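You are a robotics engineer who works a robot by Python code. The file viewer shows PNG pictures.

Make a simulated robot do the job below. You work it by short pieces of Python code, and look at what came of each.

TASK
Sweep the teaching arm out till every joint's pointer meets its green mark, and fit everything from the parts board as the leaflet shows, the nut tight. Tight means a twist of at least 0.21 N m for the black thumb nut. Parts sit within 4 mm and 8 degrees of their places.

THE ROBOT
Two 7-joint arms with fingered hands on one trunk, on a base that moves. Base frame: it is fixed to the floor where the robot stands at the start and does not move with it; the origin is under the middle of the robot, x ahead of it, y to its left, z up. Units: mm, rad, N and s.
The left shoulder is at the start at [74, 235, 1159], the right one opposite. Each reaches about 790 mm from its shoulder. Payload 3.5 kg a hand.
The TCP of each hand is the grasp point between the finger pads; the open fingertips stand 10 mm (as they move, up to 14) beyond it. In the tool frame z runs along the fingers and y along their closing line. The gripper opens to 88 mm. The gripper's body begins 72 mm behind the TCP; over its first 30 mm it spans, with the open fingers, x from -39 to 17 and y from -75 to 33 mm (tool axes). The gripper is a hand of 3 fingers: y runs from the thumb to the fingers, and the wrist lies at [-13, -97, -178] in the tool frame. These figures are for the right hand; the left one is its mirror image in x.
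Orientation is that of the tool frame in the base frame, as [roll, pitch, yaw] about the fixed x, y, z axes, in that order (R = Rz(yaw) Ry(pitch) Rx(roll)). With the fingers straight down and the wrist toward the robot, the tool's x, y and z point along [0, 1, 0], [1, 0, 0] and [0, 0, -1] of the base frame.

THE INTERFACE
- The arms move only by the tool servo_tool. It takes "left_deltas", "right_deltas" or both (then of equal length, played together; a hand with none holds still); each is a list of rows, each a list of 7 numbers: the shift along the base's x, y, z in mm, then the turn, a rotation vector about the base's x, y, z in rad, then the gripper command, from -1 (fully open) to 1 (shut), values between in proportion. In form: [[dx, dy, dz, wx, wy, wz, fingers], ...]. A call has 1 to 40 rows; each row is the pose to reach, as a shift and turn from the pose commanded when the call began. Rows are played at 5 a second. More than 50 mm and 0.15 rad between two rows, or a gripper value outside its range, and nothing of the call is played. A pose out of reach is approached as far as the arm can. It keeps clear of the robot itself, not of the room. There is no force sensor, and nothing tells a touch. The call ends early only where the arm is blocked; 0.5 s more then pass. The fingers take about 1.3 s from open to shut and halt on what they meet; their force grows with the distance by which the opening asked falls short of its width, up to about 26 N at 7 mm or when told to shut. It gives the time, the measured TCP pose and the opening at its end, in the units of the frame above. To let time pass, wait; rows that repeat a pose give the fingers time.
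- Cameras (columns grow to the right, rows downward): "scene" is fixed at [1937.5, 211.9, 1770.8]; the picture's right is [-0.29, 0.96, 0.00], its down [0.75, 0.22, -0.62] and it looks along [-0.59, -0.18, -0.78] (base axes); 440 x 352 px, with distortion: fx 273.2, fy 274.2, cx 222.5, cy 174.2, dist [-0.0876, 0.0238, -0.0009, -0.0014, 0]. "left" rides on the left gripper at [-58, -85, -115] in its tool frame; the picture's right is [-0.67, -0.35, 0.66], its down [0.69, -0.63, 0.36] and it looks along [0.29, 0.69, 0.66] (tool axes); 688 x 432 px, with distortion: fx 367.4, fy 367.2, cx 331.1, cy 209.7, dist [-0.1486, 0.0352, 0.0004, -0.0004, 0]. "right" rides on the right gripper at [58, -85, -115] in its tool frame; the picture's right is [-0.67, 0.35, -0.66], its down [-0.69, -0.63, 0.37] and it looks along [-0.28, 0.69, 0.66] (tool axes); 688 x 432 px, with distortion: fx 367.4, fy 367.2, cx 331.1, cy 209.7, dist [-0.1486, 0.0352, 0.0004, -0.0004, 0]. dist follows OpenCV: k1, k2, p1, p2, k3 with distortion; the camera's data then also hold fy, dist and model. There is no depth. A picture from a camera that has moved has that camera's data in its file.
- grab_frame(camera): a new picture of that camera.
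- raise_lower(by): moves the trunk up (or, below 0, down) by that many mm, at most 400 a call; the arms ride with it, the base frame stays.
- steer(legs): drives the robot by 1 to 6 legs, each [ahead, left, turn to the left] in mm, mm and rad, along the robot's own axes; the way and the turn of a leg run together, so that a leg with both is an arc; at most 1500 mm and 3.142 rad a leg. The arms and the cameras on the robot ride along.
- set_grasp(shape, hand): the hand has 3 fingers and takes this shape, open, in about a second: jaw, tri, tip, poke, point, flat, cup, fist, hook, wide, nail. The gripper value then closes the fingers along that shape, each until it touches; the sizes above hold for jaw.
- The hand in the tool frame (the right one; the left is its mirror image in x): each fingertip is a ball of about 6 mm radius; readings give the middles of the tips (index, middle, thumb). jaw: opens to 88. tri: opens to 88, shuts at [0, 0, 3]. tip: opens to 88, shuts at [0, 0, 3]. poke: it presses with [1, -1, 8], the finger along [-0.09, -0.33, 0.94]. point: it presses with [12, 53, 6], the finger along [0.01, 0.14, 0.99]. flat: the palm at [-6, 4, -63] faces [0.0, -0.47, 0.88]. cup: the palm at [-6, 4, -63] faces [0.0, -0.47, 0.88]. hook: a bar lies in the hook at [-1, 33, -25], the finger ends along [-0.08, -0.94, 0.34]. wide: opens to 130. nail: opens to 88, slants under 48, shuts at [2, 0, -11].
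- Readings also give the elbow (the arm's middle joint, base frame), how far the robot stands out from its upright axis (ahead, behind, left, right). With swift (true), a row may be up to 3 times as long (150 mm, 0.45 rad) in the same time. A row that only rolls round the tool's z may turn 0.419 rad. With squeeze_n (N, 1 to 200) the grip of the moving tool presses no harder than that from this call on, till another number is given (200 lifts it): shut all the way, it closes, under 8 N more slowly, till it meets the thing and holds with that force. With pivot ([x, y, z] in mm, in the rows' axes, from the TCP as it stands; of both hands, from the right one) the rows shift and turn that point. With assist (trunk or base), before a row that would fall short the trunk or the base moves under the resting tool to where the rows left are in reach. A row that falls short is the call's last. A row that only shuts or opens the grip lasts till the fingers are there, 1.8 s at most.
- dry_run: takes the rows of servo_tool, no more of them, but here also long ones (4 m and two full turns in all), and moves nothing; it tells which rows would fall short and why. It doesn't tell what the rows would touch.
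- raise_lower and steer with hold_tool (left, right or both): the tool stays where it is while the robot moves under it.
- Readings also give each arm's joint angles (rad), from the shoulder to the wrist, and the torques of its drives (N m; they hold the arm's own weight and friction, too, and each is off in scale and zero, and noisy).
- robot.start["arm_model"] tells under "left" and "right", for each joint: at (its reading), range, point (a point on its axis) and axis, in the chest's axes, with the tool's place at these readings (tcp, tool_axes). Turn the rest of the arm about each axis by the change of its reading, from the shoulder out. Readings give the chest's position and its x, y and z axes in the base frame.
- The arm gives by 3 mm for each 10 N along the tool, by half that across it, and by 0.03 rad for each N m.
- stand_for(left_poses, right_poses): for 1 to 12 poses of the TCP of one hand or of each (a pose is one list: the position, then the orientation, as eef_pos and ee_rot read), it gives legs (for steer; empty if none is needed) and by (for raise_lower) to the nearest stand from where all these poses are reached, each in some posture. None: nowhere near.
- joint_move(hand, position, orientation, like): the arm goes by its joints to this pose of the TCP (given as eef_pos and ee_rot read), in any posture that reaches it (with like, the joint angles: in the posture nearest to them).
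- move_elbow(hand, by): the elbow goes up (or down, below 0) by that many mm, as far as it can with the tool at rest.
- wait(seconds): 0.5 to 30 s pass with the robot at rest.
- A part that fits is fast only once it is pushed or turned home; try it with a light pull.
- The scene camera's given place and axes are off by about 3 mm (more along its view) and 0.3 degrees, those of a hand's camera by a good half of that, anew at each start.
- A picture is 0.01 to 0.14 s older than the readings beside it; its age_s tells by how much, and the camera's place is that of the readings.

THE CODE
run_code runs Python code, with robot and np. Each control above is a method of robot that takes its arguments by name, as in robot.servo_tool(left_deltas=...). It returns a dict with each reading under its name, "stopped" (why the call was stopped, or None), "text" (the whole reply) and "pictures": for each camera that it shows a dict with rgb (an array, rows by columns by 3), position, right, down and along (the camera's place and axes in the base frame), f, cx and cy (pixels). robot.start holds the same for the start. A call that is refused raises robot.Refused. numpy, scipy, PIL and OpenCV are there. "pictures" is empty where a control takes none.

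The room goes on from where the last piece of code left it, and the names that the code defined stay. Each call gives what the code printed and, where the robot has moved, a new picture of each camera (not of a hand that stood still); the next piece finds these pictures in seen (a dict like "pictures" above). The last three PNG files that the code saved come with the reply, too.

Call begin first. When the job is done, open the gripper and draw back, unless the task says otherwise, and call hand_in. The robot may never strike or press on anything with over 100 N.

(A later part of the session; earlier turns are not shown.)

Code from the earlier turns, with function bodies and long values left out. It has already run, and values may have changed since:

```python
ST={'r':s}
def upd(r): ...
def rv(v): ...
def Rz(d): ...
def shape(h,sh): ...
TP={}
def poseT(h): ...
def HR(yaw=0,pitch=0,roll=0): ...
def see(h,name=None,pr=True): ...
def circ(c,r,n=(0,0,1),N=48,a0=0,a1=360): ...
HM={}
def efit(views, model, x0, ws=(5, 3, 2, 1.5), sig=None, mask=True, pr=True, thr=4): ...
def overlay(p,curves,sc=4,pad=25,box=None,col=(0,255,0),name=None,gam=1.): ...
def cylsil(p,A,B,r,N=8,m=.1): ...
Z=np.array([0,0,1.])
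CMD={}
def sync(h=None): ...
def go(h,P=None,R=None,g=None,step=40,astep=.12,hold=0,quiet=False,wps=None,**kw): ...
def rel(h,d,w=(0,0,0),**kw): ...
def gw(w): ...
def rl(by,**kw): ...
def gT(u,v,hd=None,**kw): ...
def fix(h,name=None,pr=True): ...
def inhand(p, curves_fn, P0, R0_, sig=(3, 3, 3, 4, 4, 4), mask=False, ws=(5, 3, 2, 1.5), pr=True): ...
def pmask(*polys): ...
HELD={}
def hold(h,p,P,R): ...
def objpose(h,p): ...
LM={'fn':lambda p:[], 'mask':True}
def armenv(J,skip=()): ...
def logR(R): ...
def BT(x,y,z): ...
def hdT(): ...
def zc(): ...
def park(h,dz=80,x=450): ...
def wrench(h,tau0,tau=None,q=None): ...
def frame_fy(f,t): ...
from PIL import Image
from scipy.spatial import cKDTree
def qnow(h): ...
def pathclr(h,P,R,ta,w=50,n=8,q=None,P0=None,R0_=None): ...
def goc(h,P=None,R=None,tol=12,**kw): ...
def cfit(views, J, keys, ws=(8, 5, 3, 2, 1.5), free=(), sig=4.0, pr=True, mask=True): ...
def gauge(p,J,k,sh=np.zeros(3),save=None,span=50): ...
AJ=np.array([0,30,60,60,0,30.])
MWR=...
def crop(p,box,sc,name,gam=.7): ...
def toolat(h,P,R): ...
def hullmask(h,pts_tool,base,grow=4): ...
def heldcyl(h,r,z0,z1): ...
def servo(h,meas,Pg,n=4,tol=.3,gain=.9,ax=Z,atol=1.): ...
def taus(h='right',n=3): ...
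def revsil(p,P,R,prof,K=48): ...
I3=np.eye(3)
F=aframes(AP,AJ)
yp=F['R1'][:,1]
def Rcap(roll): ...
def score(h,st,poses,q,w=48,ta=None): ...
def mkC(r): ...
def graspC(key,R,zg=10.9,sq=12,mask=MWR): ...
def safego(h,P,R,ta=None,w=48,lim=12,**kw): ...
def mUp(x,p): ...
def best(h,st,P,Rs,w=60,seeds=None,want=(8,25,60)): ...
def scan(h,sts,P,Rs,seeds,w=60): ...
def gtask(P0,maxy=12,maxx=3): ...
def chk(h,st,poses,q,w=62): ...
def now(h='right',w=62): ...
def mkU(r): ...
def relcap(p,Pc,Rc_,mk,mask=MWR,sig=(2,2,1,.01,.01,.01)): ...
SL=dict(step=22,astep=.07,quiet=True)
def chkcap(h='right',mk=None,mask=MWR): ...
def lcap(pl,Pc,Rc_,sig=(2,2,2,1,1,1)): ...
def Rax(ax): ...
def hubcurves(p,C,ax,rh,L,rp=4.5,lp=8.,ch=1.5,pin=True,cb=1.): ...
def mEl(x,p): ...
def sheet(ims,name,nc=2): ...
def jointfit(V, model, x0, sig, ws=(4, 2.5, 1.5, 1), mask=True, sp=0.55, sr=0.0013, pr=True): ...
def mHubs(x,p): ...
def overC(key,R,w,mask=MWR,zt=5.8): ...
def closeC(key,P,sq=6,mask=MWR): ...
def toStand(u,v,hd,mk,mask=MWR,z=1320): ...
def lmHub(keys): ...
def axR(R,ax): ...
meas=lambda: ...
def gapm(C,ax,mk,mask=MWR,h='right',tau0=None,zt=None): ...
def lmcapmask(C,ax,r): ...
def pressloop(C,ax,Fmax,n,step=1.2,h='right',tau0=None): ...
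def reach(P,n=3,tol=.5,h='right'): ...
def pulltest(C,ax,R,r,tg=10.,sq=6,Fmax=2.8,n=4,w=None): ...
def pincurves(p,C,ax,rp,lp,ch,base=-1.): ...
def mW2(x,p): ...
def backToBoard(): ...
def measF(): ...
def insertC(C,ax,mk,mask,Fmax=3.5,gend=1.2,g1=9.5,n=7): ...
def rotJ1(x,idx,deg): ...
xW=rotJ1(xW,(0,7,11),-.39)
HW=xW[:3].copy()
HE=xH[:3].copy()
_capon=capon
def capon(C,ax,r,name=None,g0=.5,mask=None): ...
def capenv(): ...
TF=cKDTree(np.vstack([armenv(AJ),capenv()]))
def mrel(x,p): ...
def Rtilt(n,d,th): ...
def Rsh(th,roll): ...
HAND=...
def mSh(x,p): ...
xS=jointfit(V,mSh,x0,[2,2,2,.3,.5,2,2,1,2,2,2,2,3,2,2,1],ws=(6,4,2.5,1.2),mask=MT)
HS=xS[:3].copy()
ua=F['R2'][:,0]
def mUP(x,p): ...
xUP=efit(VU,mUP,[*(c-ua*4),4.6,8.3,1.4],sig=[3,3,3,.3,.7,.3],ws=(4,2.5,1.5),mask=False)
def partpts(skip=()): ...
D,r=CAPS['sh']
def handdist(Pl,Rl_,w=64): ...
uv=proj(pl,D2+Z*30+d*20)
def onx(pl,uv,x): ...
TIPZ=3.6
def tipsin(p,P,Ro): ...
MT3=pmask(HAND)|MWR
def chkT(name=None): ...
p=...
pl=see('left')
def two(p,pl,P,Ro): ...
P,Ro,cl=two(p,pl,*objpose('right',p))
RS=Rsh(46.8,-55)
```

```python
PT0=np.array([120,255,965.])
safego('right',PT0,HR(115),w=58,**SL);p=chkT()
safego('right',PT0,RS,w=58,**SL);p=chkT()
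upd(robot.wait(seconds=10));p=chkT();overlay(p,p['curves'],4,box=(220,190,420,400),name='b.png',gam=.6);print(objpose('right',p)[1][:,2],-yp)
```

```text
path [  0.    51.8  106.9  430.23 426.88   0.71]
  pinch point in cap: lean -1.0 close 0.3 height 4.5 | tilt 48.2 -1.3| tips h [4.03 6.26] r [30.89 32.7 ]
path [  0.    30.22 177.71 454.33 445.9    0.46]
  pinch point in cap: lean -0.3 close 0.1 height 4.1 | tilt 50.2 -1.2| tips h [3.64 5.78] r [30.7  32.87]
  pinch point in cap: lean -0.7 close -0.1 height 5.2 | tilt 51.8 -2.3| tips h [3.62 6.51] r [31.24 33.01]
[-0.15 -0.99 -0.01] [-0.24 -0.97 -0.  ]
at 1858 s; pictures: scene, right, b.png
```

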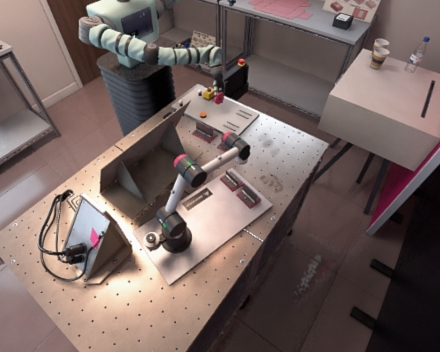

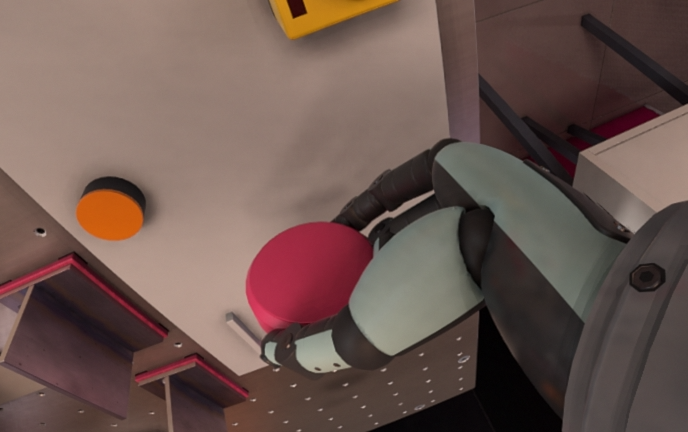

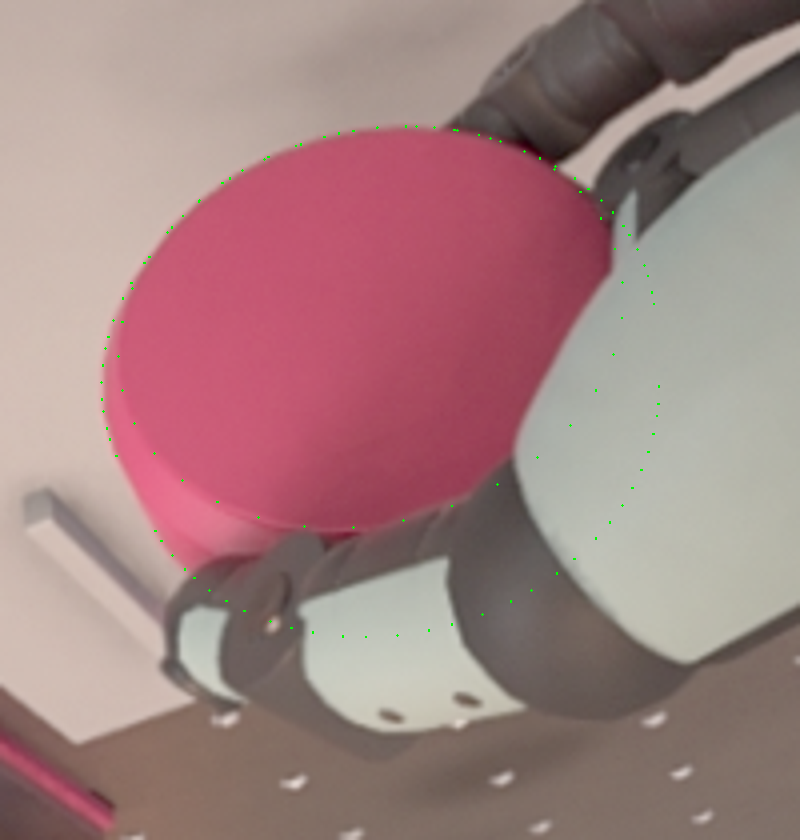

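```python
LM['fn']=lambda p:[]
safego('right',PT0+[40,-40,120],HR(115),w=58,**SL);rl(1320-zc());sync();goc('right',BT(450,-240,zc()+10),HR(hdT()),**SL);p=chkT()
gT(250,-430,125);gT(615,-400,155);gT(615,-315,155);p=chkT()
def RSnow(roll=-55):
    n=HELD['right'][1][:,2];th=np.degrees(np.arccos(-n[2]));R=Rsh(th,roll);return axR(R,-ypS)
ypS=Rz(xS[3])@yp
safego('right',[520,330,1310.],HR(150),w=58,**SL)
safego('right',HS-yp*75+Z*230,RSnow(),w=58,**SL);p=chkT();CMD['right']=p['ttrue']
safego('right',HS-yp*48+Z*120,RSnow(),w=58,**SL);p=chkT();now(w=58)
```

```text
path [  0.    47.8  203.92 436.47 440.62   0.53]
chest [ 125.43 -358.05 1322.6 ] 0.7 [-397.0, 57.0] [592.0, 250.0, 529.0, 397.0] None [-110.97  116.62 1401.1 ] [ 160.16  214.68 1177.9 ]
  pinch point in cap: lean -0.4 close 0.5 height 4.1 | tilt 54.1 -0.2| tips h [4.01 6.46] r [30.38 32.71]
base [751.9, -804.8, 1.821] None t 1871.5
  T [ 250.23 -432.56] 124.8
base [1101.4, -907.3, 2.34] None t 1875.1
  T [ 613.5  -406.17] 154.6
base [1128.5, -821.8, 2.347] None t 1877.2
  T [ 608.94 -316.6 ] 155.0
  pinch point in cap: lean -0.7 close 0.7 height 3.3 | tilt 55.0 0.6| tips h [3.66 4.52] r [30.59 31.13]
path [  0.   153.41 238.54 236.43 267.66   0.37]
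path [  0.   118.61 222.47  70.12 102.04   0.38]
  pinch point in cap: lean -0.5 close 0.9 height 3.1 | tilt 58.8 0.7| tips h [3.54 4.03] r [30.79 31.03]
path [  0.    85.68 130.88  44.01  42.32   0.48]
  pinch point in cap: lean -0.7 close 1.0 height 2.9 | tilt 59.3 0.9| tips h [3.44 3.72] r [30.88 30.96]
  clear: hand-env 85 arm-env 130 fing-arm 43 rest-arm 42 [ 0.76  1.93 -1.32  1.33  1.92 -1.31 -0.5 ] zc 1322.4
at 1887 s; pictures: scene, right, left
```

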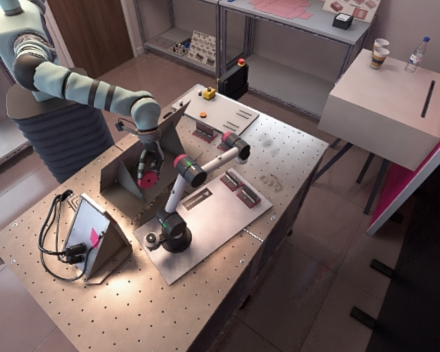

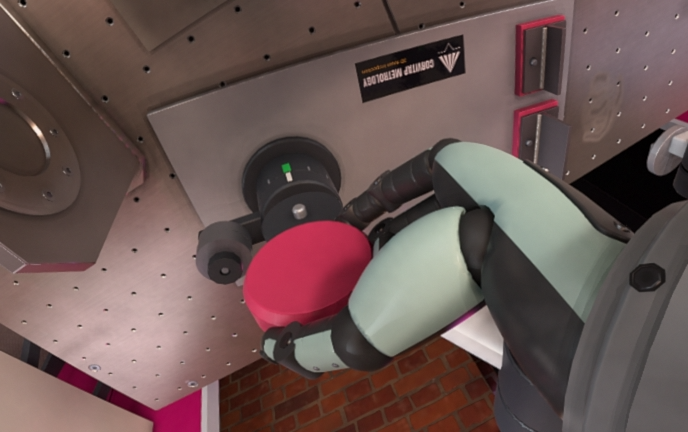

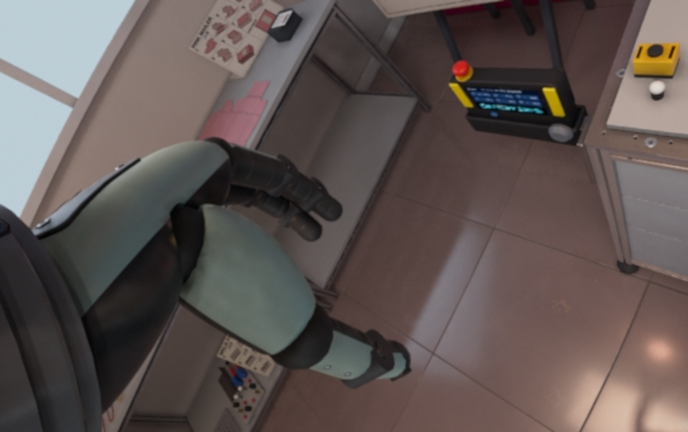

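```python
LM['fn']=lambda p:mSh(xS,p)[2:];LM['mask']=hullmask('right',heldcyl('right',r+1.5,0,15),MT3)
CMD['right']=p['ttrue'];R=RSnow();Pt,_=toolat('right',HS-ypS*22+Z*45,R);safego('right',Pt,R,w=58,lim=6,**SL)
p=chkT();CMD['right']=p['ttrue'];R=RSnow();Pt,_=toolat('right',HS-ypS*14,R);goc('right',Pt,R,step=12,astep=.05,quiet=True,hold=1);now(w=58)
def measS():
    p,g_=gapm(HS,-ypS,mkC(r),MT3);return (p,)+objpose('right',p)
p,P,Ro=servo('right',measS,HS-ypS*10.5,n=3,ax=-ypS,tol=.45,atol=1.6);tipsin(p,P,Ro)
overlay(p,p['curves']+mSh(xS,p),3,box=(130,130,430,420),name='a.png',gam=.55)
```

```text
path [ 0.   42.77 76.39 12.78 29.45  0.66]
  pinch point in cap: lean -0.5 close 1.0 height 2.9 | tilt 59.8 0.6| tips h [3.32 3.91] r [30.86 30.97]
  clear: hand-env 48 arm-env 45 fing-arm 6 rest-arm 24 [ 0.68  1.6  -1.45  0.97  1.9  -1.05 -0.64] zc 1325.7
gap 13.5 lat [-1.   0.2 -1.3] tilt 0.4 | tool gap 18.3 | in hand [-2.8 -0.9  4.7] w 49.8
   off [-1.65 -2.66 -1.3 ] tilt 0.4
gap 10.6 lat [-0.4  0.1  1.1] tilt 0.5 | tool gap 15.3 | in hand [-2.8 -1.   4.5] w 49.8
   off [-0.45 -0.03  1.06] tilt 0.5
gap 10.8 lat [-0.8  0.2  0.9] tilt 0.5 | tool gap 15.5 | in hand [-2.8 -1.   4.6] w 49.8
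   off [-0.83 -0.11  0.93] tilt 0.5
gap 10.6 lat [ 0.2 -0.  -0.3] tilt 0.5 | tool gap 15.4 | in hand [-2.8 -1.   4.6] w 49.8
   off [ 0.14 -0.13 -0.34] tilt 0.5
  pinch point in cap: lean -0.5 close 1.0 height 3.0 | tilt 60.0 0.7| tips h [3.44 3.91] r [30.83 31.  ]
at 1891 s; pictures: scene, right, a.png
```

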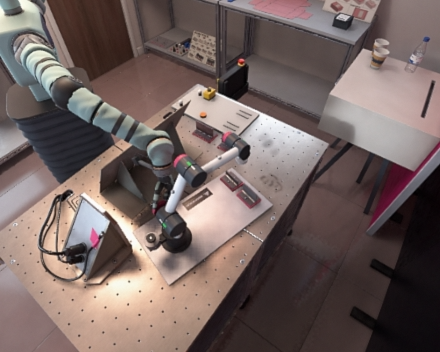

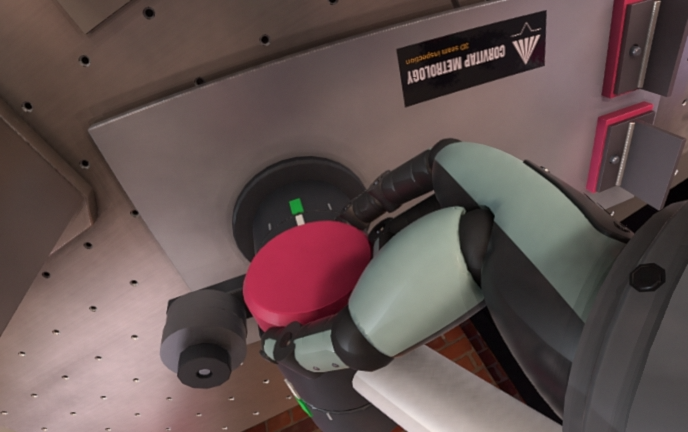

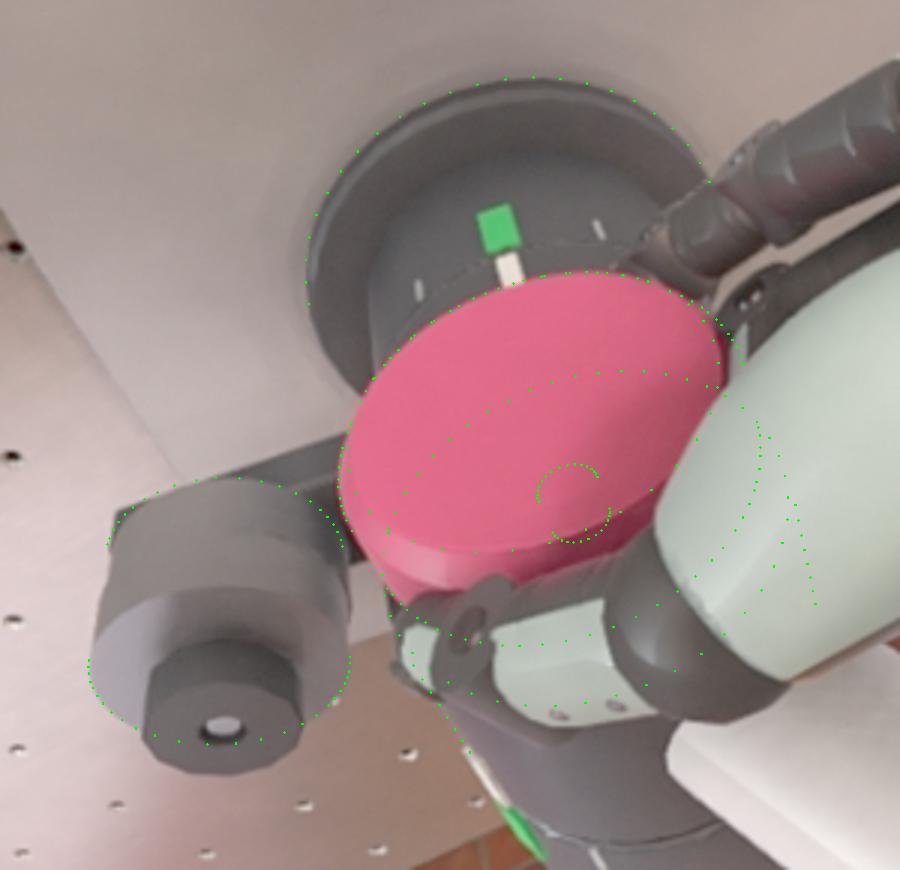

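```python
tau0=taus('right',2)[0]
for i in range(6):
    dd=objpose('right',p)[0]-HS;lat=dd+ypS*(dd@-ypS)
    rel('right',ypS*2-(lat*.7 if dd@-ypS>7 else 0),step=1.2,hold=1,quiet=True);p,g_=gapm(HS,-ypS,mkC(r),MT3);Fv=wrench('right',tau0,taus('right',1)[0])[0];P,Ro=objpose('right',p);print('    F %.1f'%(Fv@ypS),Fv.round(1));tipsin(p,P,Ro)
    if Fv@ypS>3 or g_<2.2 or Ro[:,2]@-ypS<np.cos(np.radians(4)): break
overlay(p,p['curves']+mSh(xS,p),3,box=(130,130,430,420),name='a.png',gam=.55)
```

```text
gap 9.1 lat [ 0.  -0.   0.4] tilt 0.8 | tool gap 13.5 | in hand [-2.7 -1.3  4.1] w 49.0
    F -0.6 [-0.2 -0.6  1. ]
  pinch point in cap: lean -0.9 close 1.3 height 2.6 | tilt 60.0 0.3| tips h [3.48 3.46] r [30.11 30.52]
gap 7.5 lat [ 0.6 -0.1  0.3] tilt 1.1 | tool gap 12.0 | in hand [-2.8 -1.2  4. ] w 49.0
    F -0.4 [-0.3 -0.4  0.6]
  pinch point in cap: lean -1.0 close 1.2 height 2.7 | tilt 59.9 -0.2| tips h [3.24 3.75] r [30.02 30.6 ]
gap 5.7 lat [-0.  0.  0.] tilt 0.7 | tool gap 10.0 | in hand [-2.5 -1.2  4. ] w 48.9
    F 1.4 [ 0.2  1.4 -0.9]
  pinch point in cap: lean -0.9 close 1.2 height 2.4 | tilt 59.7 0.3| tips h [3.21 3.2 ] r [30.   30.62]
gap 4.5 lat [-0.   0.  -0.1] tilt 1.7 | tool gap 8.4 | in hand [-2.2 -1.   4. ] w 50.1
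    F -0.1 [-0.3 -0.   0.6]
  pinch point in cap: lean -0.8 close 1.0 height 2.2 | tilt 61.0 1.9| tips h [3.55 3.3 ] r [31.03 30.51]
gap 1.8 lat [ 0.2 -0.  -0.4] tilt 2.6 | tool gap 6.2 | in hand [-2.7 -1.1  4.1] w 50.9
    F 0.5 [-0.2  0.5  0.8]
  pinch point in cap: lean -0.8 close 1.1 height 2.6 | tilt 62.0 1.7| tips h [2.32 2.41] r [31.57 31.17]
at 1898 s; pictures: scene, right, a.png
```

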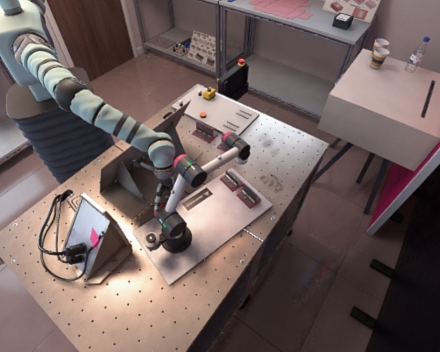

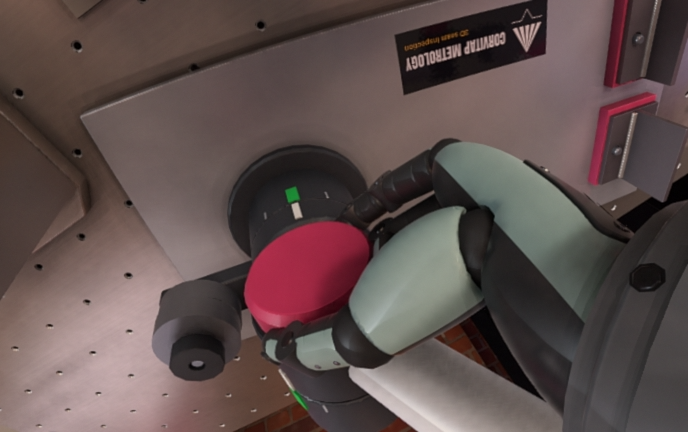

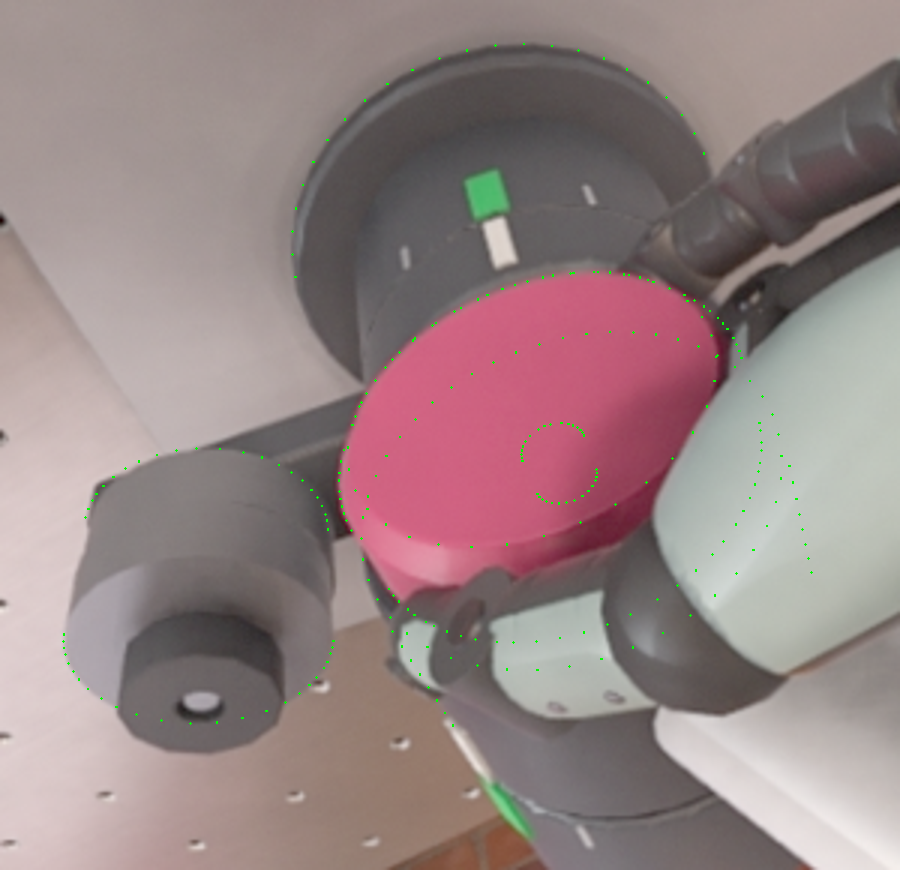

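```python
Pc_,Rc_t=CMD['right'];piv=Pc_+Rc_t[:,2]*TIPZ;Rn=Rz(xS[3])@Rsh(47,-55)
print(np.degrees(logR(Rn@Rc_t.T))@Rc_t,pathclr('right',piv-Rn[:,2]*TIPZ,Rn,TF,58)[0])
goc('right',piv-Rn[:,2]*TIPZ,Rn,astep=.03,hold=1,quiet=True);now(w=58)
p=see('right',pr=False);P,Ro=inhand(p,mkC(r)(0,0),HS-ypS*1.8,Rax(-ypS),sig=(1,2,1,4,4,4),mask=MT3,ws=(5,2.5,1.5,1),pr=False);print('gap',(P-HS)@-ypS,P-HS,Ro[:,2]);tipsin(p,P,Ro)
overlay(p,mkC(r)(0,0)(P,Ro,p),3,box=(130,130,430,420),name='a.png',gam=.55)
```

```text
[  0.38 -12.8    0.51] [ 0.   35.55 26.46 -1.49 17.05  0.88]
  clear: hand-env 38 arm-env 27 fing-arm -2 rest-arm 37 [ 0.64  1.68 -1.48  1.14  1.6  -0.83 -0.58] zc 1323.7
gap 2.258914524875783 [-0.51 -2.2  -0.29] [-0.18 -0.98 -0.05]
  pinch point in cap: lean -0.7 close 1.5 height 2.1 | tilt 51.3 0.9| tips h [2.97 3.16] r [30.48 30.14]
at 1900 s; pictures: scene, right, a.png
```

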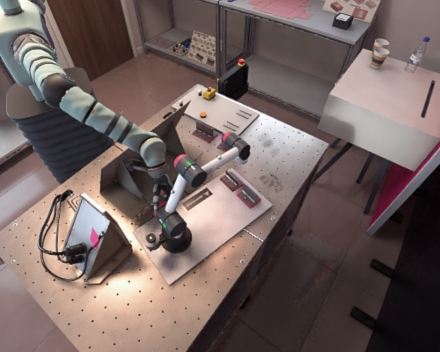

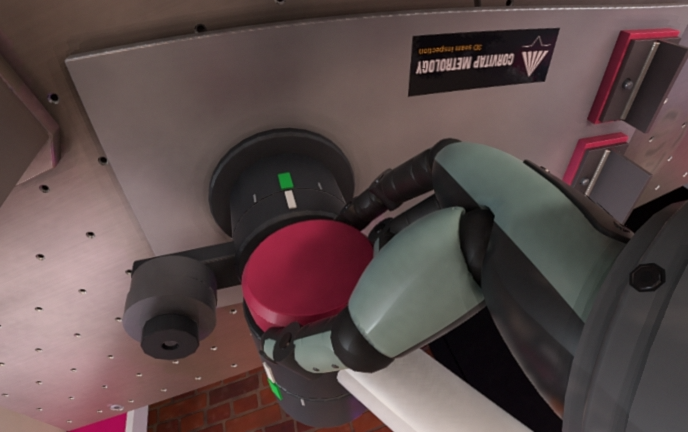

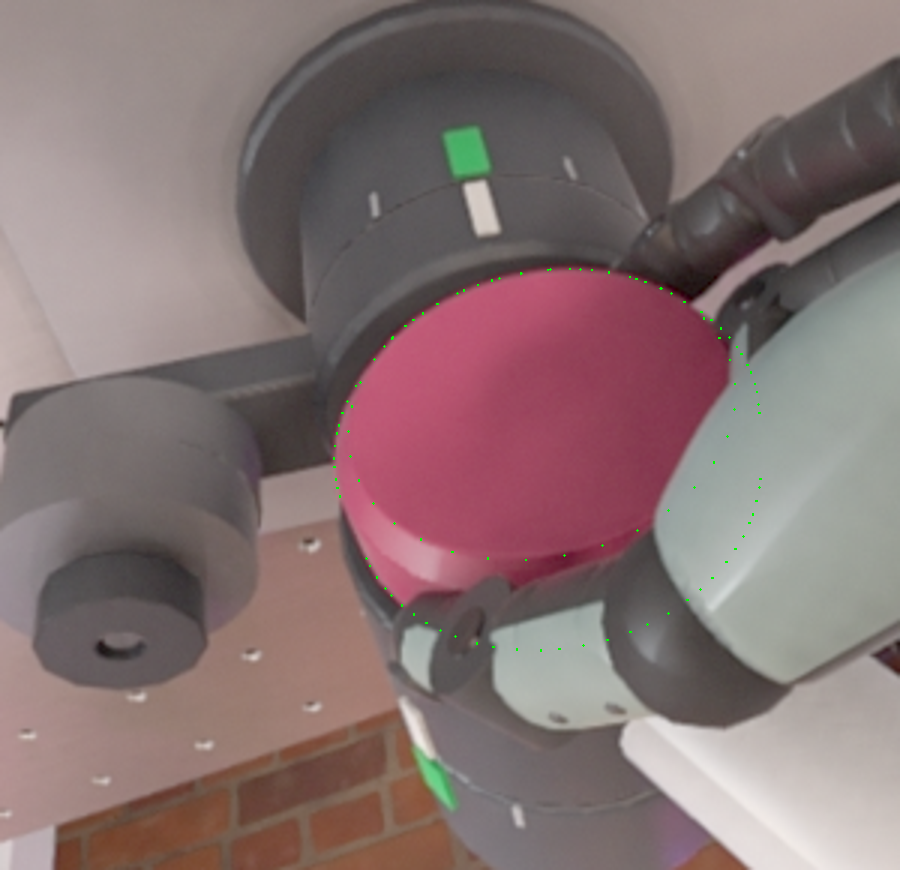

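```python
rel('right',ypS*1.5,step=1,hold=1,quiet=True);go('right',g=gw(68),hold=2,quiet=True)
Rn2=Rz(xS[3])@Rsh(54,-55)
rel('right',-ypS*9,step=3,quiet=True);goc('right',HS-ypS*27,Rn2,step=4,astep=.04,quiet=True);now(w=68)
LM['mask']=lmcapmask(HS,-ypS,r)|MT3
def capS(g0=1.): return _capon(HS,-ypS,r,None,g0,MT3)
p,g_=capS(1.5);overlay(p,p['curves'],3,box=(130,130,430,420),name='a.png',gam=.55)
```

```text
clear: hand-env 28 arm-env 33 fing-arm 14 rest-arm 46 [ 0.66  1.69 -1.46  1.16  1.71 -0.95 -0.53] zc 1324.3
cap gap 0.3 (on axis 0.3) lat [-0.2  0.1 -0.1] tilt 1.0 | tool gap 27.1
at 1905 s; pictures: scene, right, a.png
```

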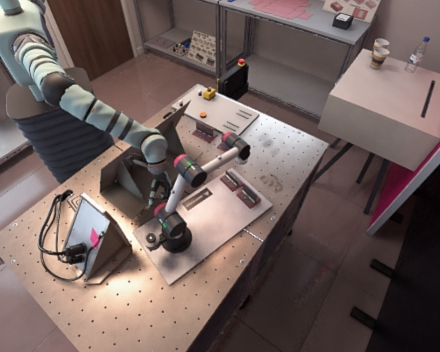

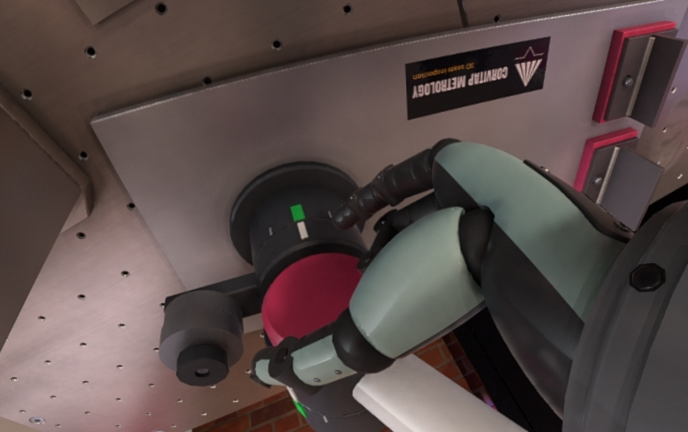

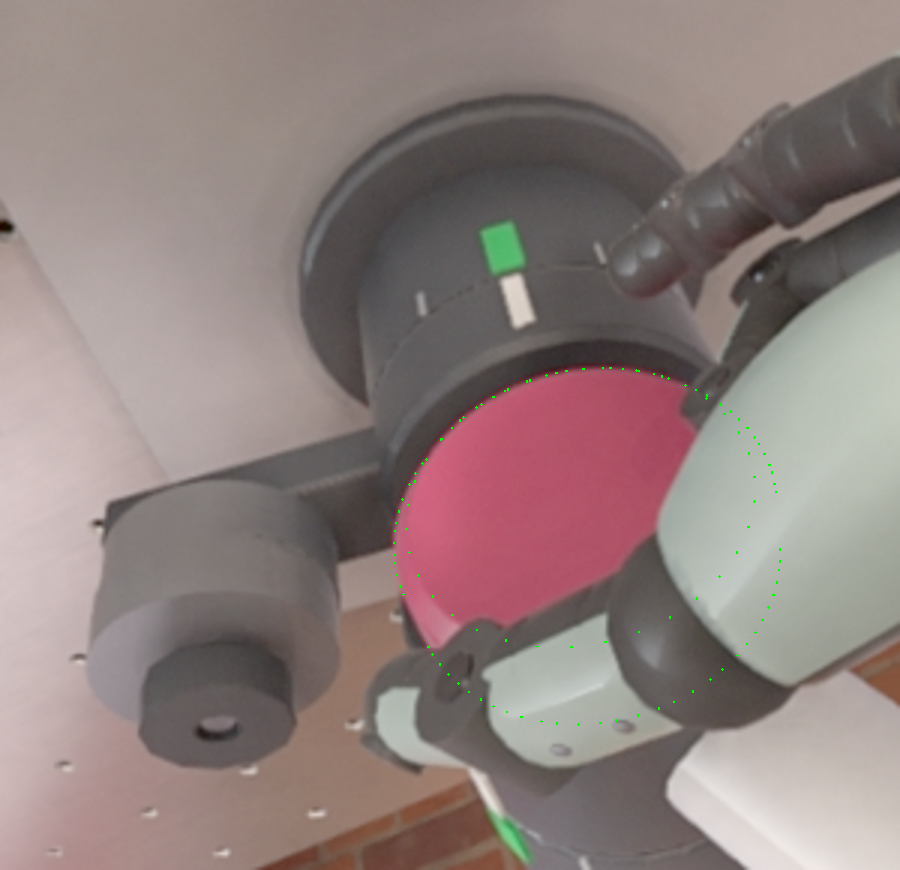

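```python
go('right',g=1,squeeze_n=12,hold=2,quiet=True);CMD['right']=see('right',pr=False)['ttrue'];Ct=HS-Rn2[:,2]*3+ypS*(Rn2[:,2]@ypS)*3
reach(Ct-ypS*24.5);tau0=taus('right',3)[0];p=pressloop(Ct,-ypS,9.5,12,step=1.2,tau0=tau0)
Image.fromarray(p['rgb']).save('b.png')
rel('right',-ypS*12,step=3,quiet=True);go('right',g=gw(68),hold=2,quiet=True);LM['mask']=lmcapmask(HS,-ypS,r)|MT3;p,g_=capS()
```

```text
reach err [-0.58  0.36 -0.33]
tool gap 23.8 lat [-0.7  0.2  0. ] F 2.8 [ 1.4  2.5 -0.5] cmd 23.1 [[1.9, 1.5, 3.5], [-6.1, -2.2, -48.5], [-1.4, -4.9, 2.1]]
tool gap 22.9 lat [-1.7  0.4  0.5] F 4.7 [0.7 4.6 0. ] cmd 21.9 [[1.9, 1.5, 3.5], [-6.1, -2.2, -48.5], [0.0, -4.0, 2.4]]
tool gap 23.0 lat [-1.5  0.4  0.4] F 5.4 [ 2.4  5.  -1.5] cmd 20.7 [[1.9, 1.5, 3.5], [-6.1, -2.2, -48.5], [0.0, -4.0, 2.4]]
tool gap 22.1 lat [-2.5  0.6  0.5] F 6.0 [ 1.   5.9 -1.2] cmd 19.5 [[1.9, 1.5, 3.5], [-6.1, -2.2, -48.5], [0.7, -4.7, 1.7]]
tool gap 21.6 lat [-2.9  0.7  0.8] F 8.6 [ 2.3  8.3 -1.7] cmd 18.3 [[1.9, 1.5, 3.5], [-6.1, -2.2, -48.5], [2.1, -4.7, 1.9]]
tool gap 21.2 lat [-3.1  0.7  1. ] F 8.2 [ 2.   7.9 -0.9] cmd 17.1 [[1.9, 1.5, 3.5], [-6.1, -2.2, -48.5], [2.1, -4.7, 1.9]]
tool gap 20.9 lat [-3.3  0.8  1.1] F 9.2 [ 2.9  8.7 -2.6] cmd 15.9 [[1.9, 1.5, 3.5], [-6.1, -2.2, -48.5], [2.1, -4.7, 1.9]]
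tool gap 20.4 lat [-3.5  0.8  1.4] F 15.4 [ 4.1 14.8 -2.8] cmd 14.7 [[1.9, 1.5, 3.5], [-6.1, -2.2, -48.5], [2.7, -5.3, 1.3]]
cap gap 0.7 (on axis 0.2) lat [-0.4  0.1  0.3] tilt 1.1 | tool gap 26.7
at 1928 s; pictures: scene, b.png
```

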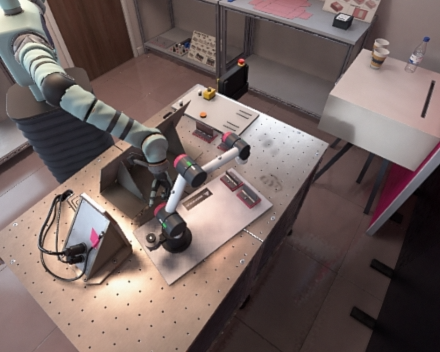

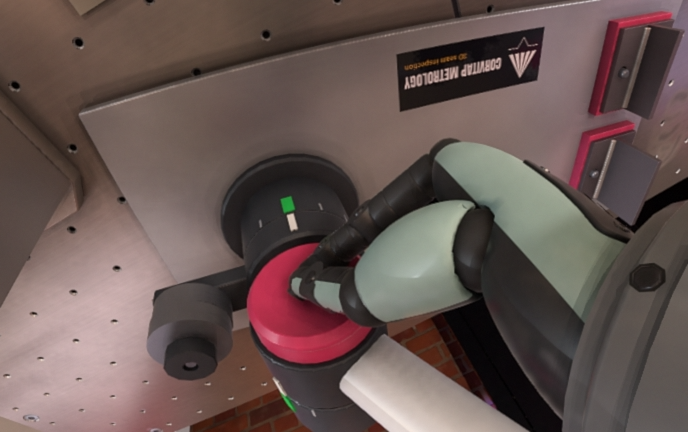

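```python
CMD['right']=p['ttrue'];Rn=Rz(xS[3])@Rsh(45,-55);Pg=HS-ypS*7-Rn[:,2]*TIPZ
go('right',g=gw(72),quiet=True);goc('right',Pg-ypS*6,Rn,step=4,astep=.04,quiet=True);now(w=70);LM['mask']=lmcapmask(HS,-ypS,r)|MT3;p=reach(Pg)
go('right',g=1,squeeze_n=6,hold=2,quiet=True);LM['mask']=lmcapmask(HS,-ypS,r)|MT3;p,g_=capS();tipsin(p,HS,Rax(-ypS));tau0=taus('right',3)[0]
for i in range(4):
    rel('right',-ypS*1.2,step=1,hold=1,quiet=True);Fv=wrench('right',tau0,taus('right',2)[0])[0];p,g_=capS();print('  pull %.1f'%(Fv@-ypS))
    if Fv@-ypS>4 or g_>2: break
```

```text
clear: hand-env 25 arm-env 19 fing-arm 8 rest-arm 48 [ 0.62  1.71 -1.47  1.24  1.49 -0.81 -0.47] zc 1323.9
  reach err [0.26 0.09 0.21]
cap gap -0.1 (on axis 0.3) lat [-0.1  0.  -0.4] tilt 1.1 | tool gap 8.6
  pinch point in cap: lean -0.0 close 0.0 height 6.0 | tilt 45.1 -0.2| tips h [5.58 6.02] r [32.92 31.98]
cap gap 0.1 (on axis 0.5) lat [-0.1  0.  -0.3] tilt 0.5 | tool gap 9.4
  pull 0.2
cap gap 0.2 (on axis 0.6) lat [-0.   0.  -0.3] tilt 0.8 | tool gap 9.8
  pull 1.2
cap gap 0.1 (on axis 0.5) lat [-0.   0.  -0.3] tilt 1.1 | tool gap 10.9
  pull 3.3
cap gap 0.1 (on axis 0.5) lat [-0.1  0.  -0.3] tilt 0.6 | tool gap 11.4
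  pull 4.3
at 1942 s; pictures: scene, right
```

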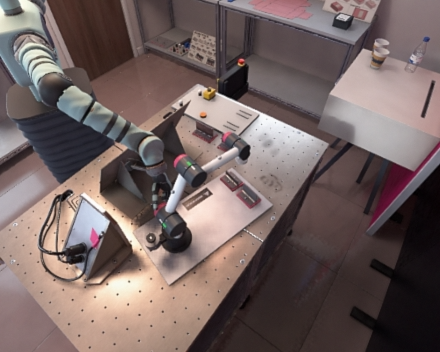

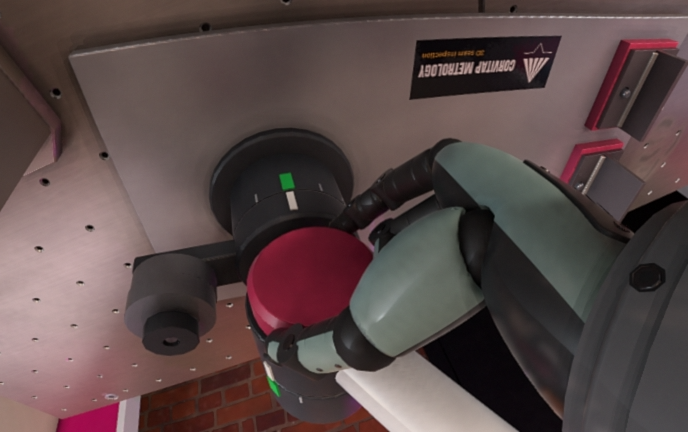

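```python
go('right',g=gw(70),hold=2,quiet=True);goc('right',HS-ypS*28,Rn2,step=4,astep=.04,quiet=True);LM['mask']=lmcapmask(HS,-ypS,r)|MT3;p,g_=capS()
LM['fn']=lambda p:[];LM['mask']=True
for P in(HS-yp*36+Z*45,HS-yp*52+Z*120,HS-yp*75+Z*230): safego('right',P,Rn2,w=70,quiet=True,lim=9,step=25)
def capenv():
    return np.vstack([circ(C-yp*z,rr,yp,40)[0] for C,r_ in((HE,24.3),(HW,18.9),(HS,28.8)) for z in(3,9,15) for rr in(r_,r_*.6,r_*.25)]+[circ([840.3,541.2,z],25,N=30)[0] for z in(965,988)]+[circ([840.3,541.2,1002],15,N=20)[0]])
TF=cKDTree(np.vstack([armenv(AJ),capenv()]))
FP=xW[11:14].copy();UP=xUP[:3].copy();up2=F['R2'][:,2]
def Rup(ro): return frame_fy(-ua,rv(ua*np.radians(ro))@-up2)
print('forearm')
for st in[(490,-325,150,1380),(560,-325,150,1380),(615,-315,155,1380),(560,-290,170,1380),(620,-260,180,1380)]:
    s=''
    for y in(45,76,105,135,166):
        o=score('right',st,[(FP+Z*60,HR(y)),(FP+Z*12,HR(y))],np.array([1.5,1.5,-1.4,1.2,2,-1.7,1.]),w=22);s+=' | %d e%.0f m%.2f el%.2f'%(y,max(a[0] for a in o),min(a[1] for a in o),o[0][4][3])
    print(st,s)
print('upper')
for st in[(800,-315,155,1320),(900,-315,155,1320),(1000,-315,155,1320),(900,-260,180,1320),(1000,-260,180,1320),(1100,-260,180,1320)]:
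    s=''
    for ro in(-90,-45,0,45,90):
        o=score('right',st,[(UP+ua*60,Rup(ro)),(UP+ua*12,Rup(ro))],np.array([1.3,1.3,-1.4,1.2,2,-1.4,0.]),w=22);s+=' | %d e%.0f m%.2f c%.0f'%(ro,max(a[0] for a in o),min(a[1] for a in o),min(a[2] for a in o))
    print(st,s)
```

```text
cap gap 0.3 (on axis 0.2) lat [-0.2  0.1 -0.1] tilt 1.0 | tool gap 27.0
path [ 0.   20.89 34.5  15.45 49.76  0.76]
path [ 0.   26.12 67.98 23.89 49.29  0.6 ]
path [  0.    88.85 130.8   50.65  54.55   0.44]
forearm
(490, -325, 150, 1380)  | 45 e64 m0.37 el0.40 | 76 e45 m0.37 el0.40 | 105 e60 m0.03 el0.15 | 135 e96 m0.37 el0.40 | 166 e134 m0.02 el0.05
(560, -325, 150, 1380)  | 45 e74 m0.02 el0.05 | 76 e49 m0.07 el0.10 | 105 e56 m0.02 el0.05 | 135 e86 m0.09 el0.15 | 166 e129 m0.38 el0.41
(615, -315, 155, 1380)  | 45 e64 m0.37 el0.40 | 76 e36 m0.37 el0.40 | 105 e42 m0.05 el0.11 | 135 e73 m0.37 el0.40 | 166 e113 m0.42 el0.48
(560, -290, 170, 1380)  | 45 e10 m0.04 el0.08 | 76 e0 m0.47 el0.65 | 105 e101 m0.02 el0.45 | 135 e143 m0.02 el0.48 | 166 e147 m0.09 el0.31
(620, -260, 180, 1380)  | 45 e0 m0.47 el0.73 | 76 e0 m0.30 el0.97 | 105 e0 m0.05 el0.86 | 135 e25 m0.02 el0.23 | 166 e54 m0.02 el0.05
upper
(800, -315, 155, 1320)  | -90 e141 m0.10 c73 | -45 e94 m0.23 c91 | 0 e196 m0.02 c89 | 45 e0 m0.43 c104 | 90 e0 m0.06 c60
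(900, -315, 155, 1320)  | -90 e115 m0.02 c101 | -45 e84 m0.02 c132 | 0 e197 m0.02 c109 | 45 e0 m0.71 c102 | 90 e0 m0.27 c61
(1000, -315, 155, 1320)  | -90 e133 m0.02 c100 | -45 e97 m0.24 c135 | 0 e201 m0.02 c118 | 45 e0 m0.54 c96 | 90 e0 m0.59 c61
(900, -260, 180, 1320)  | -90 e94 m0.02 c123 | -45 e82 m0.02 c117 | 0 e142 m0.02 c118 | 45 e0 m0.21 c110 | 90 e0 m0.34 c61
(1000, -260, 180, 1320)  | -90 e166 m0.02 c127 | -45 e167 m0.02 c163 | 0 e115 m0.02 c123 | 45 e0 m0.16 c110 | 90 e0 m0.35 c61
(1100, -260, 180, 1320)  | -90 e81 m0.02 c99 | -45 e61 m0.14 c140 | 0 e98 m0.02 c121 | 45 e142 m0.02 c106 | 90 e30 m0.02 c60
at 1949 s; pictures: scene, right
```

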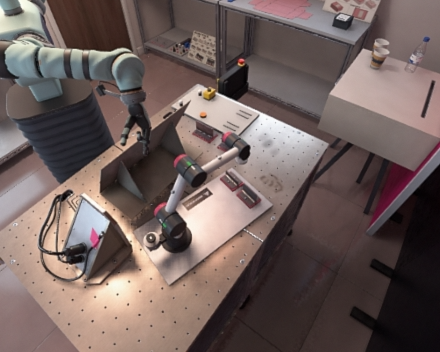

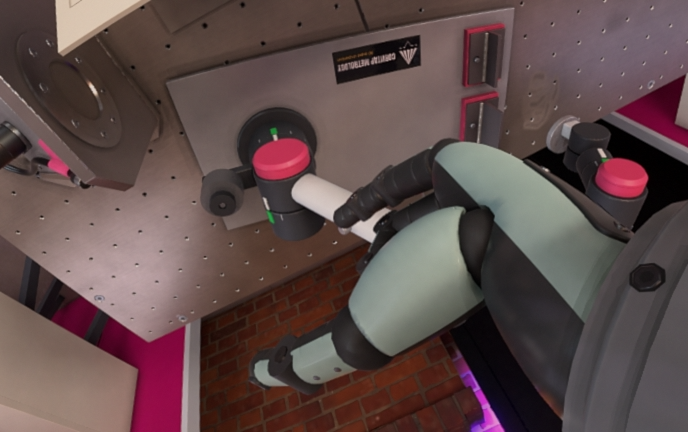

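```python
safego('right',[640,400,1300.],HR(75),w=70,quiet=True);shape('right','tri');go('right',g=gw(32),quiet=True);rl(1380-zc());sync();print(poseT('right')[0],qnow('right'))
for st in[(580,-260,180,1380),(620,-260,180,1380),(660,-260,180,1380),(580,-275,174,1380)]:
    s=''
    for y in(45,60,76):
        o=score('right',st,[(FP+Z*60,HR(y)),(FP+Z*12,HR(y))],qnow('right'),w=22);s+=' | %d e%.0f m%.2f %s'%(y,max(a[0] for a in o),min(a[1] for a in o),o[1][4].round(1))
    print(st,s)
```

```text
path [  0.   131.09 232.79  64.53 107.04   0.29]
[[7.0, 47.3, 3.3], [-6.9, 44.5, 3.7], [-0.7, -49.6, 0.7]] 84.2 None
chest [ 638.46 -325.31 1379.9 ] 0.1 [-455.0, 0.0] [511.0, 264.0, 526.0, 714.0] None [ 103.44 -339.47 1459.3 ] [ 640.58  401.14 1356.5 ]
[ 640.58  401.14 1356.5 ] [ 0.39  2.41 -0.75  1.73  2.04 -1.25  1.68]
(580, -260, 180, 1380)  | 45 e0 m0.29 [-0.1  2.  -1.3  0.8  2.6 -1.   1.6] | 60 e0 m0.25 [ 0.2  2.  -1.6  0.9  2.6 -0.7  1.2] | 76 e0 m0.20 [ 0.6  2.1 -2.   1.   2.7 -0.6  0.7]
(620, -260, 180, 1380)  | 45 e0 m0.46 [-0.1  1.9 -1.1  0.8  2.4 -1.2  1.7] | 60 e0 m0.40 [ 0.1  2.  -1.4  0.9  2.5 -0.8  1.4] | 76 e0 m0.28 [ 0.3  2.1 -1.7  1.   2.6 -0.6  0.9]
(660, -260, 180, 1380)  | 45 e0 m0.61 [ 0.1  1.8 -1.   0.7  2.2 -1.3  1.8] | 60 e0 m0.53 [ 0.   2.  -1.2  0.9  2.3 -1.   1.5] | 76 e0 m0.43 [ 0.2  2.  -1.4  1.   2.4 -0.7  1.1]
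(580, -275, 174, 1380)  | 45 e0 m0.50 [ 0.1  1.8 -0.9  0.6  2.1 -1.3  1.7] | 60 e0 m0.55 [ 0.   1.9 -1.1  0.8  2.3 -1.   1.4] | 76 e0 m0.32 [ 0.1  2.  -1.3  0.9  2.5 -0.7  0.9]
at 1957 s; pictures: scene, right, left
```

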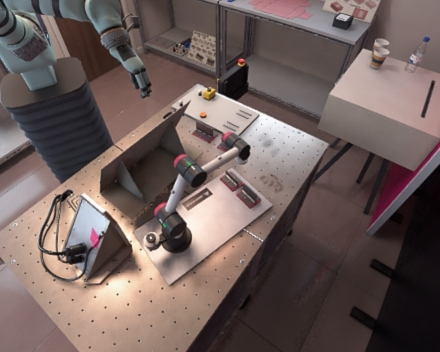

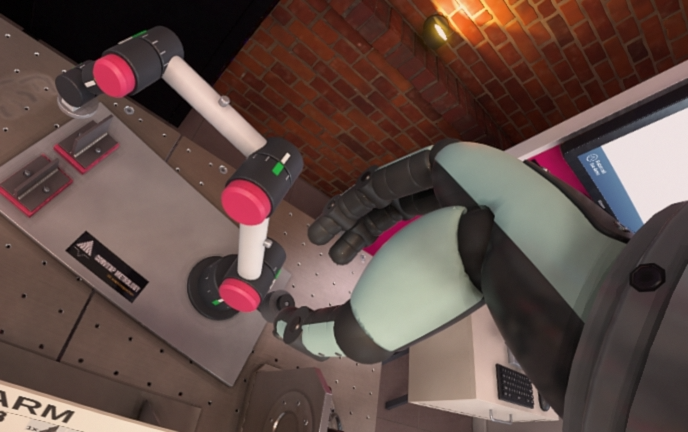

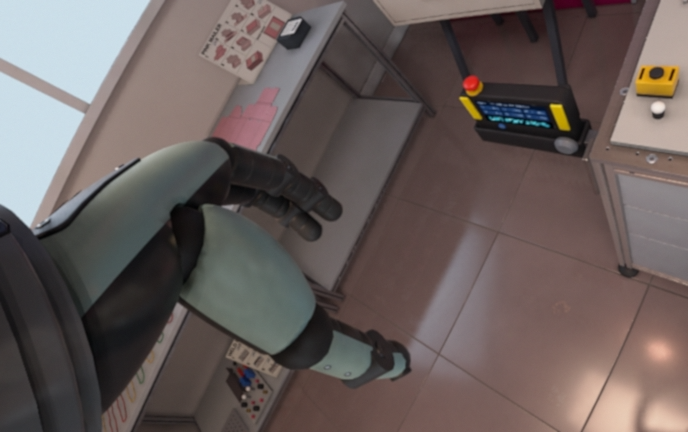

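```python
goc('right',CMD['right'][0]+[0,30,-70],quiet=True)
gT(660,-335,168);gT(660,-260,180);print(poseT('right')[0],qnow('right'))
safego('right',FP+[-60,-60,75],HR(80),w=32,quiet=True);p=fix('right','fp0');print(qnow('right'))
safego('right',FP+[0,0,45],HR(70),w=32,quiet=True);p=fix('right','fp1');print(qnow('right'));Image.fromarray(p['rgb']).save('a.png')
safego('right',FP+[55,-20,50],HR(55),w=32,quiet=True,lim=10);p=fix('right','fp2');print(qnow('right'))
```

```text
base [1174.2, -856.6, 2.571] None t 1960.3
  T [ 663.93 -333.19] 167.8
base [1199.1, -788.5, 2.786] None t 1962.7
  T [ 663.4  -260.68] 180.1
[ 368.65  428.01 1285.1 ] [ 0.31  2.25 -0.79  1.67  1.86 -1.15  1.73]
path [  0.   154.13 264.3   59.87 121.87   0.24]
loc n 1 0 tcp [ 533.41  559.71 1270.25] d [-0.44 -0.37 -0.04] [-0.05  0.05 -0.01]
[ 0.37  2.27 -1.32  1.34  2.09 -0.87  1.43]
path [  0.   236.19 260.96  35.71  93.78   0.31]
loc n 0 0 tcp [ 587.38  616.75 1237.58] d [0. 0. 0.] [0. 0. 0.]
[ 0.39  2.08 -1.49  0.98  2.3  -0.89  1.29]
path [  0.   259.2  262.14  26.1   86.98   0.4 ]
loc n 0 0 tcp [ 649.54  600.1  1242.4 ] d [0. 0. 0.] [0. 0. 0.]
[ 0.31  2.16 -1.58  1.07  2.37 -0.92  1.51]
at 1967 s; pictures: scene, right, left, a.png
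```

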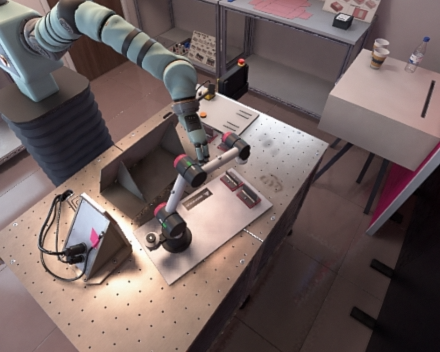

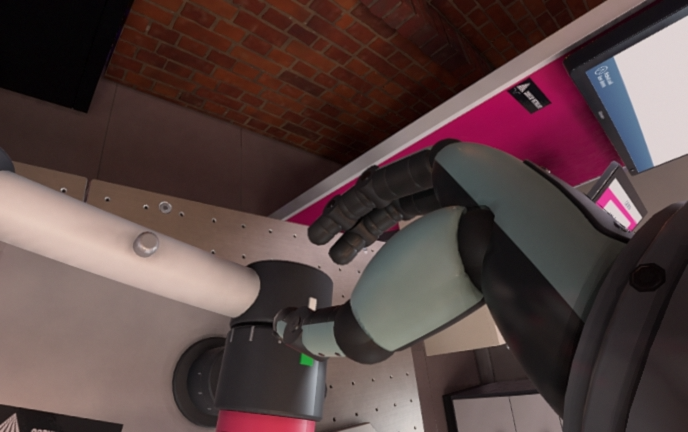

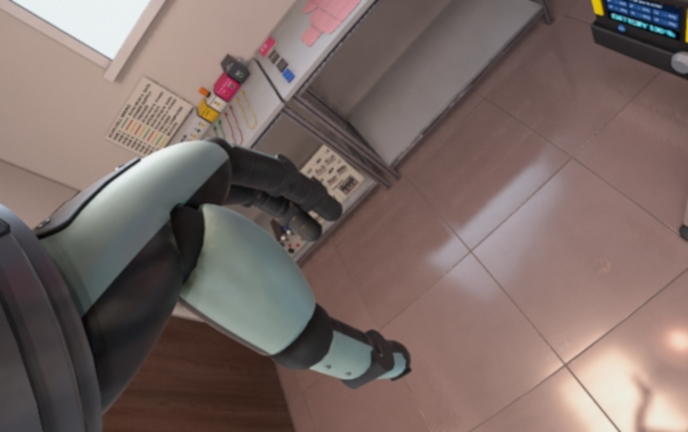

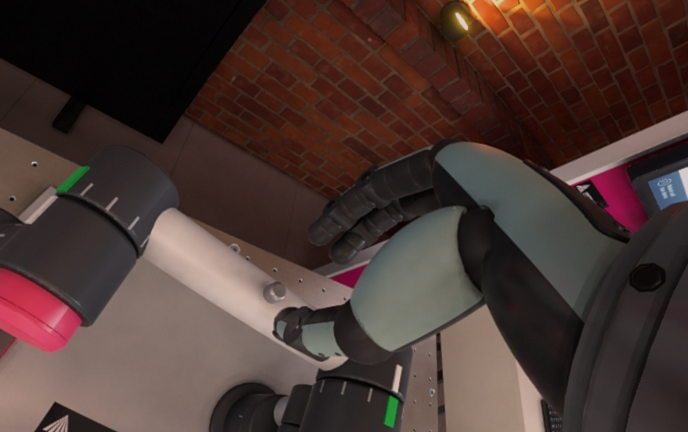

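```python
V=[TP[k] for k in('fp0','fp1','fp2')]
def mFP(x,p):
    ax=-Rz(x[3])@yp;W_,E_,P_=x[:3],x[4:7],x[7:10];R=Rax(ax)
    o=[]
    for C,rh,L,rc in((W_,22.86,69.3,18.88),(E_,27.67,75.3,24.34)):
        o+=cylsil(p,C-ax*3,C-ax*(L-3),rh,14)+cylsil(p,C+ax*1,C+ax*10,rc,4)
        o+=[revsil(p,C,R,[(rh-1.3,-L),(rh,-L+1.3),(rh,-1.3),(rh-1.3,0),(rc,11.3),(rc-3,15.3)],48)]
    A=E_-ax*x[10];B=W_-ax*(x[10]-(E_-W_)@ax*0+((W_-E_)@ax));u_=(B-A)/np.linalg.norm(B-A)
    o+=cylsil(p,A+u_*32,B-u_*27,x[11],24)
    n=np.cross(ax,u_);n*=np.sign(n[2]);o+=pincurves(p,P_,n,4.6,x[12],1.4,base=0)
    return o
x0=np.r_[HW+[0,-.8,0],xW[3],HE,FP,61,13.5,8.5]
MN2=pmask([(305,232),(345,195),(385,165),(435,143),(450,135),(490,142),(560,175),(632,225),(660,203),(688,190),(688,432),(560,432),(558,400),(520,370),(480,312),(440,336),(385,368),(345,364),(318,366),(285,352),(268,335),(272,310),(300,303),(340,303),(355,270),(340,268),(325,250),(310,247)])
xF=jointfit(V,mFP,x0,[2,2,2,.3,2,2,2,2,2,2,2,.4,.4],ws=(6,4,2.5,1.2),mask=MN2)
overlay(V[1],mFP(xF,V[1]),2.3,box=(0,120,440,432),name='a.png',gam=.6);overlay(V[2],mFP(xF,V[2]),2.5,box=(0,150,380,432),name='b.png',gam=.6)
sheet([overlay(p,mFP(xF,p)[-1:],10,pad=8,gam=.7) for p in V],'c.png',3)
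for p in V[1:]:
    J,sh=cfit([p],AJ,['el+','el-'],mask=MN2);gauge(p,AJ,3,sh)
```

```text
jfit [ 496.98  587.64 1179.35    0.26  659.58  542.84 1181.94  590.89  619.12 1194.12   58.29   13.84    9.06] n 428 med 0.12 in 0.86
[[ 0.27  0.4  -0.61]
 [ 0.75 -0.57 -0.28]
 [ 0.08 -0.96  0.91]]
J [ 0. 30. 60. 60.  0. 30.] shift [-8.3  -0.05  4.38] n 32 in 0.75
J3 green 0.5 (w 16.5, 92) pointer 0.0 (w 9.5, 133) -> off -0.5 about axis view ang -43
J [ 0. 30. 60. 60.  0. 30.] shift [-4.52 -0.78  1.01] n 59 in 0.73
J3 green 9.2 (w 12.0, 2) pointer -37.5 (w 4.5, 17) -> off -46.7 about axis view ang -33
at 1967 s; pictures: a.png, b.png, c.png
```

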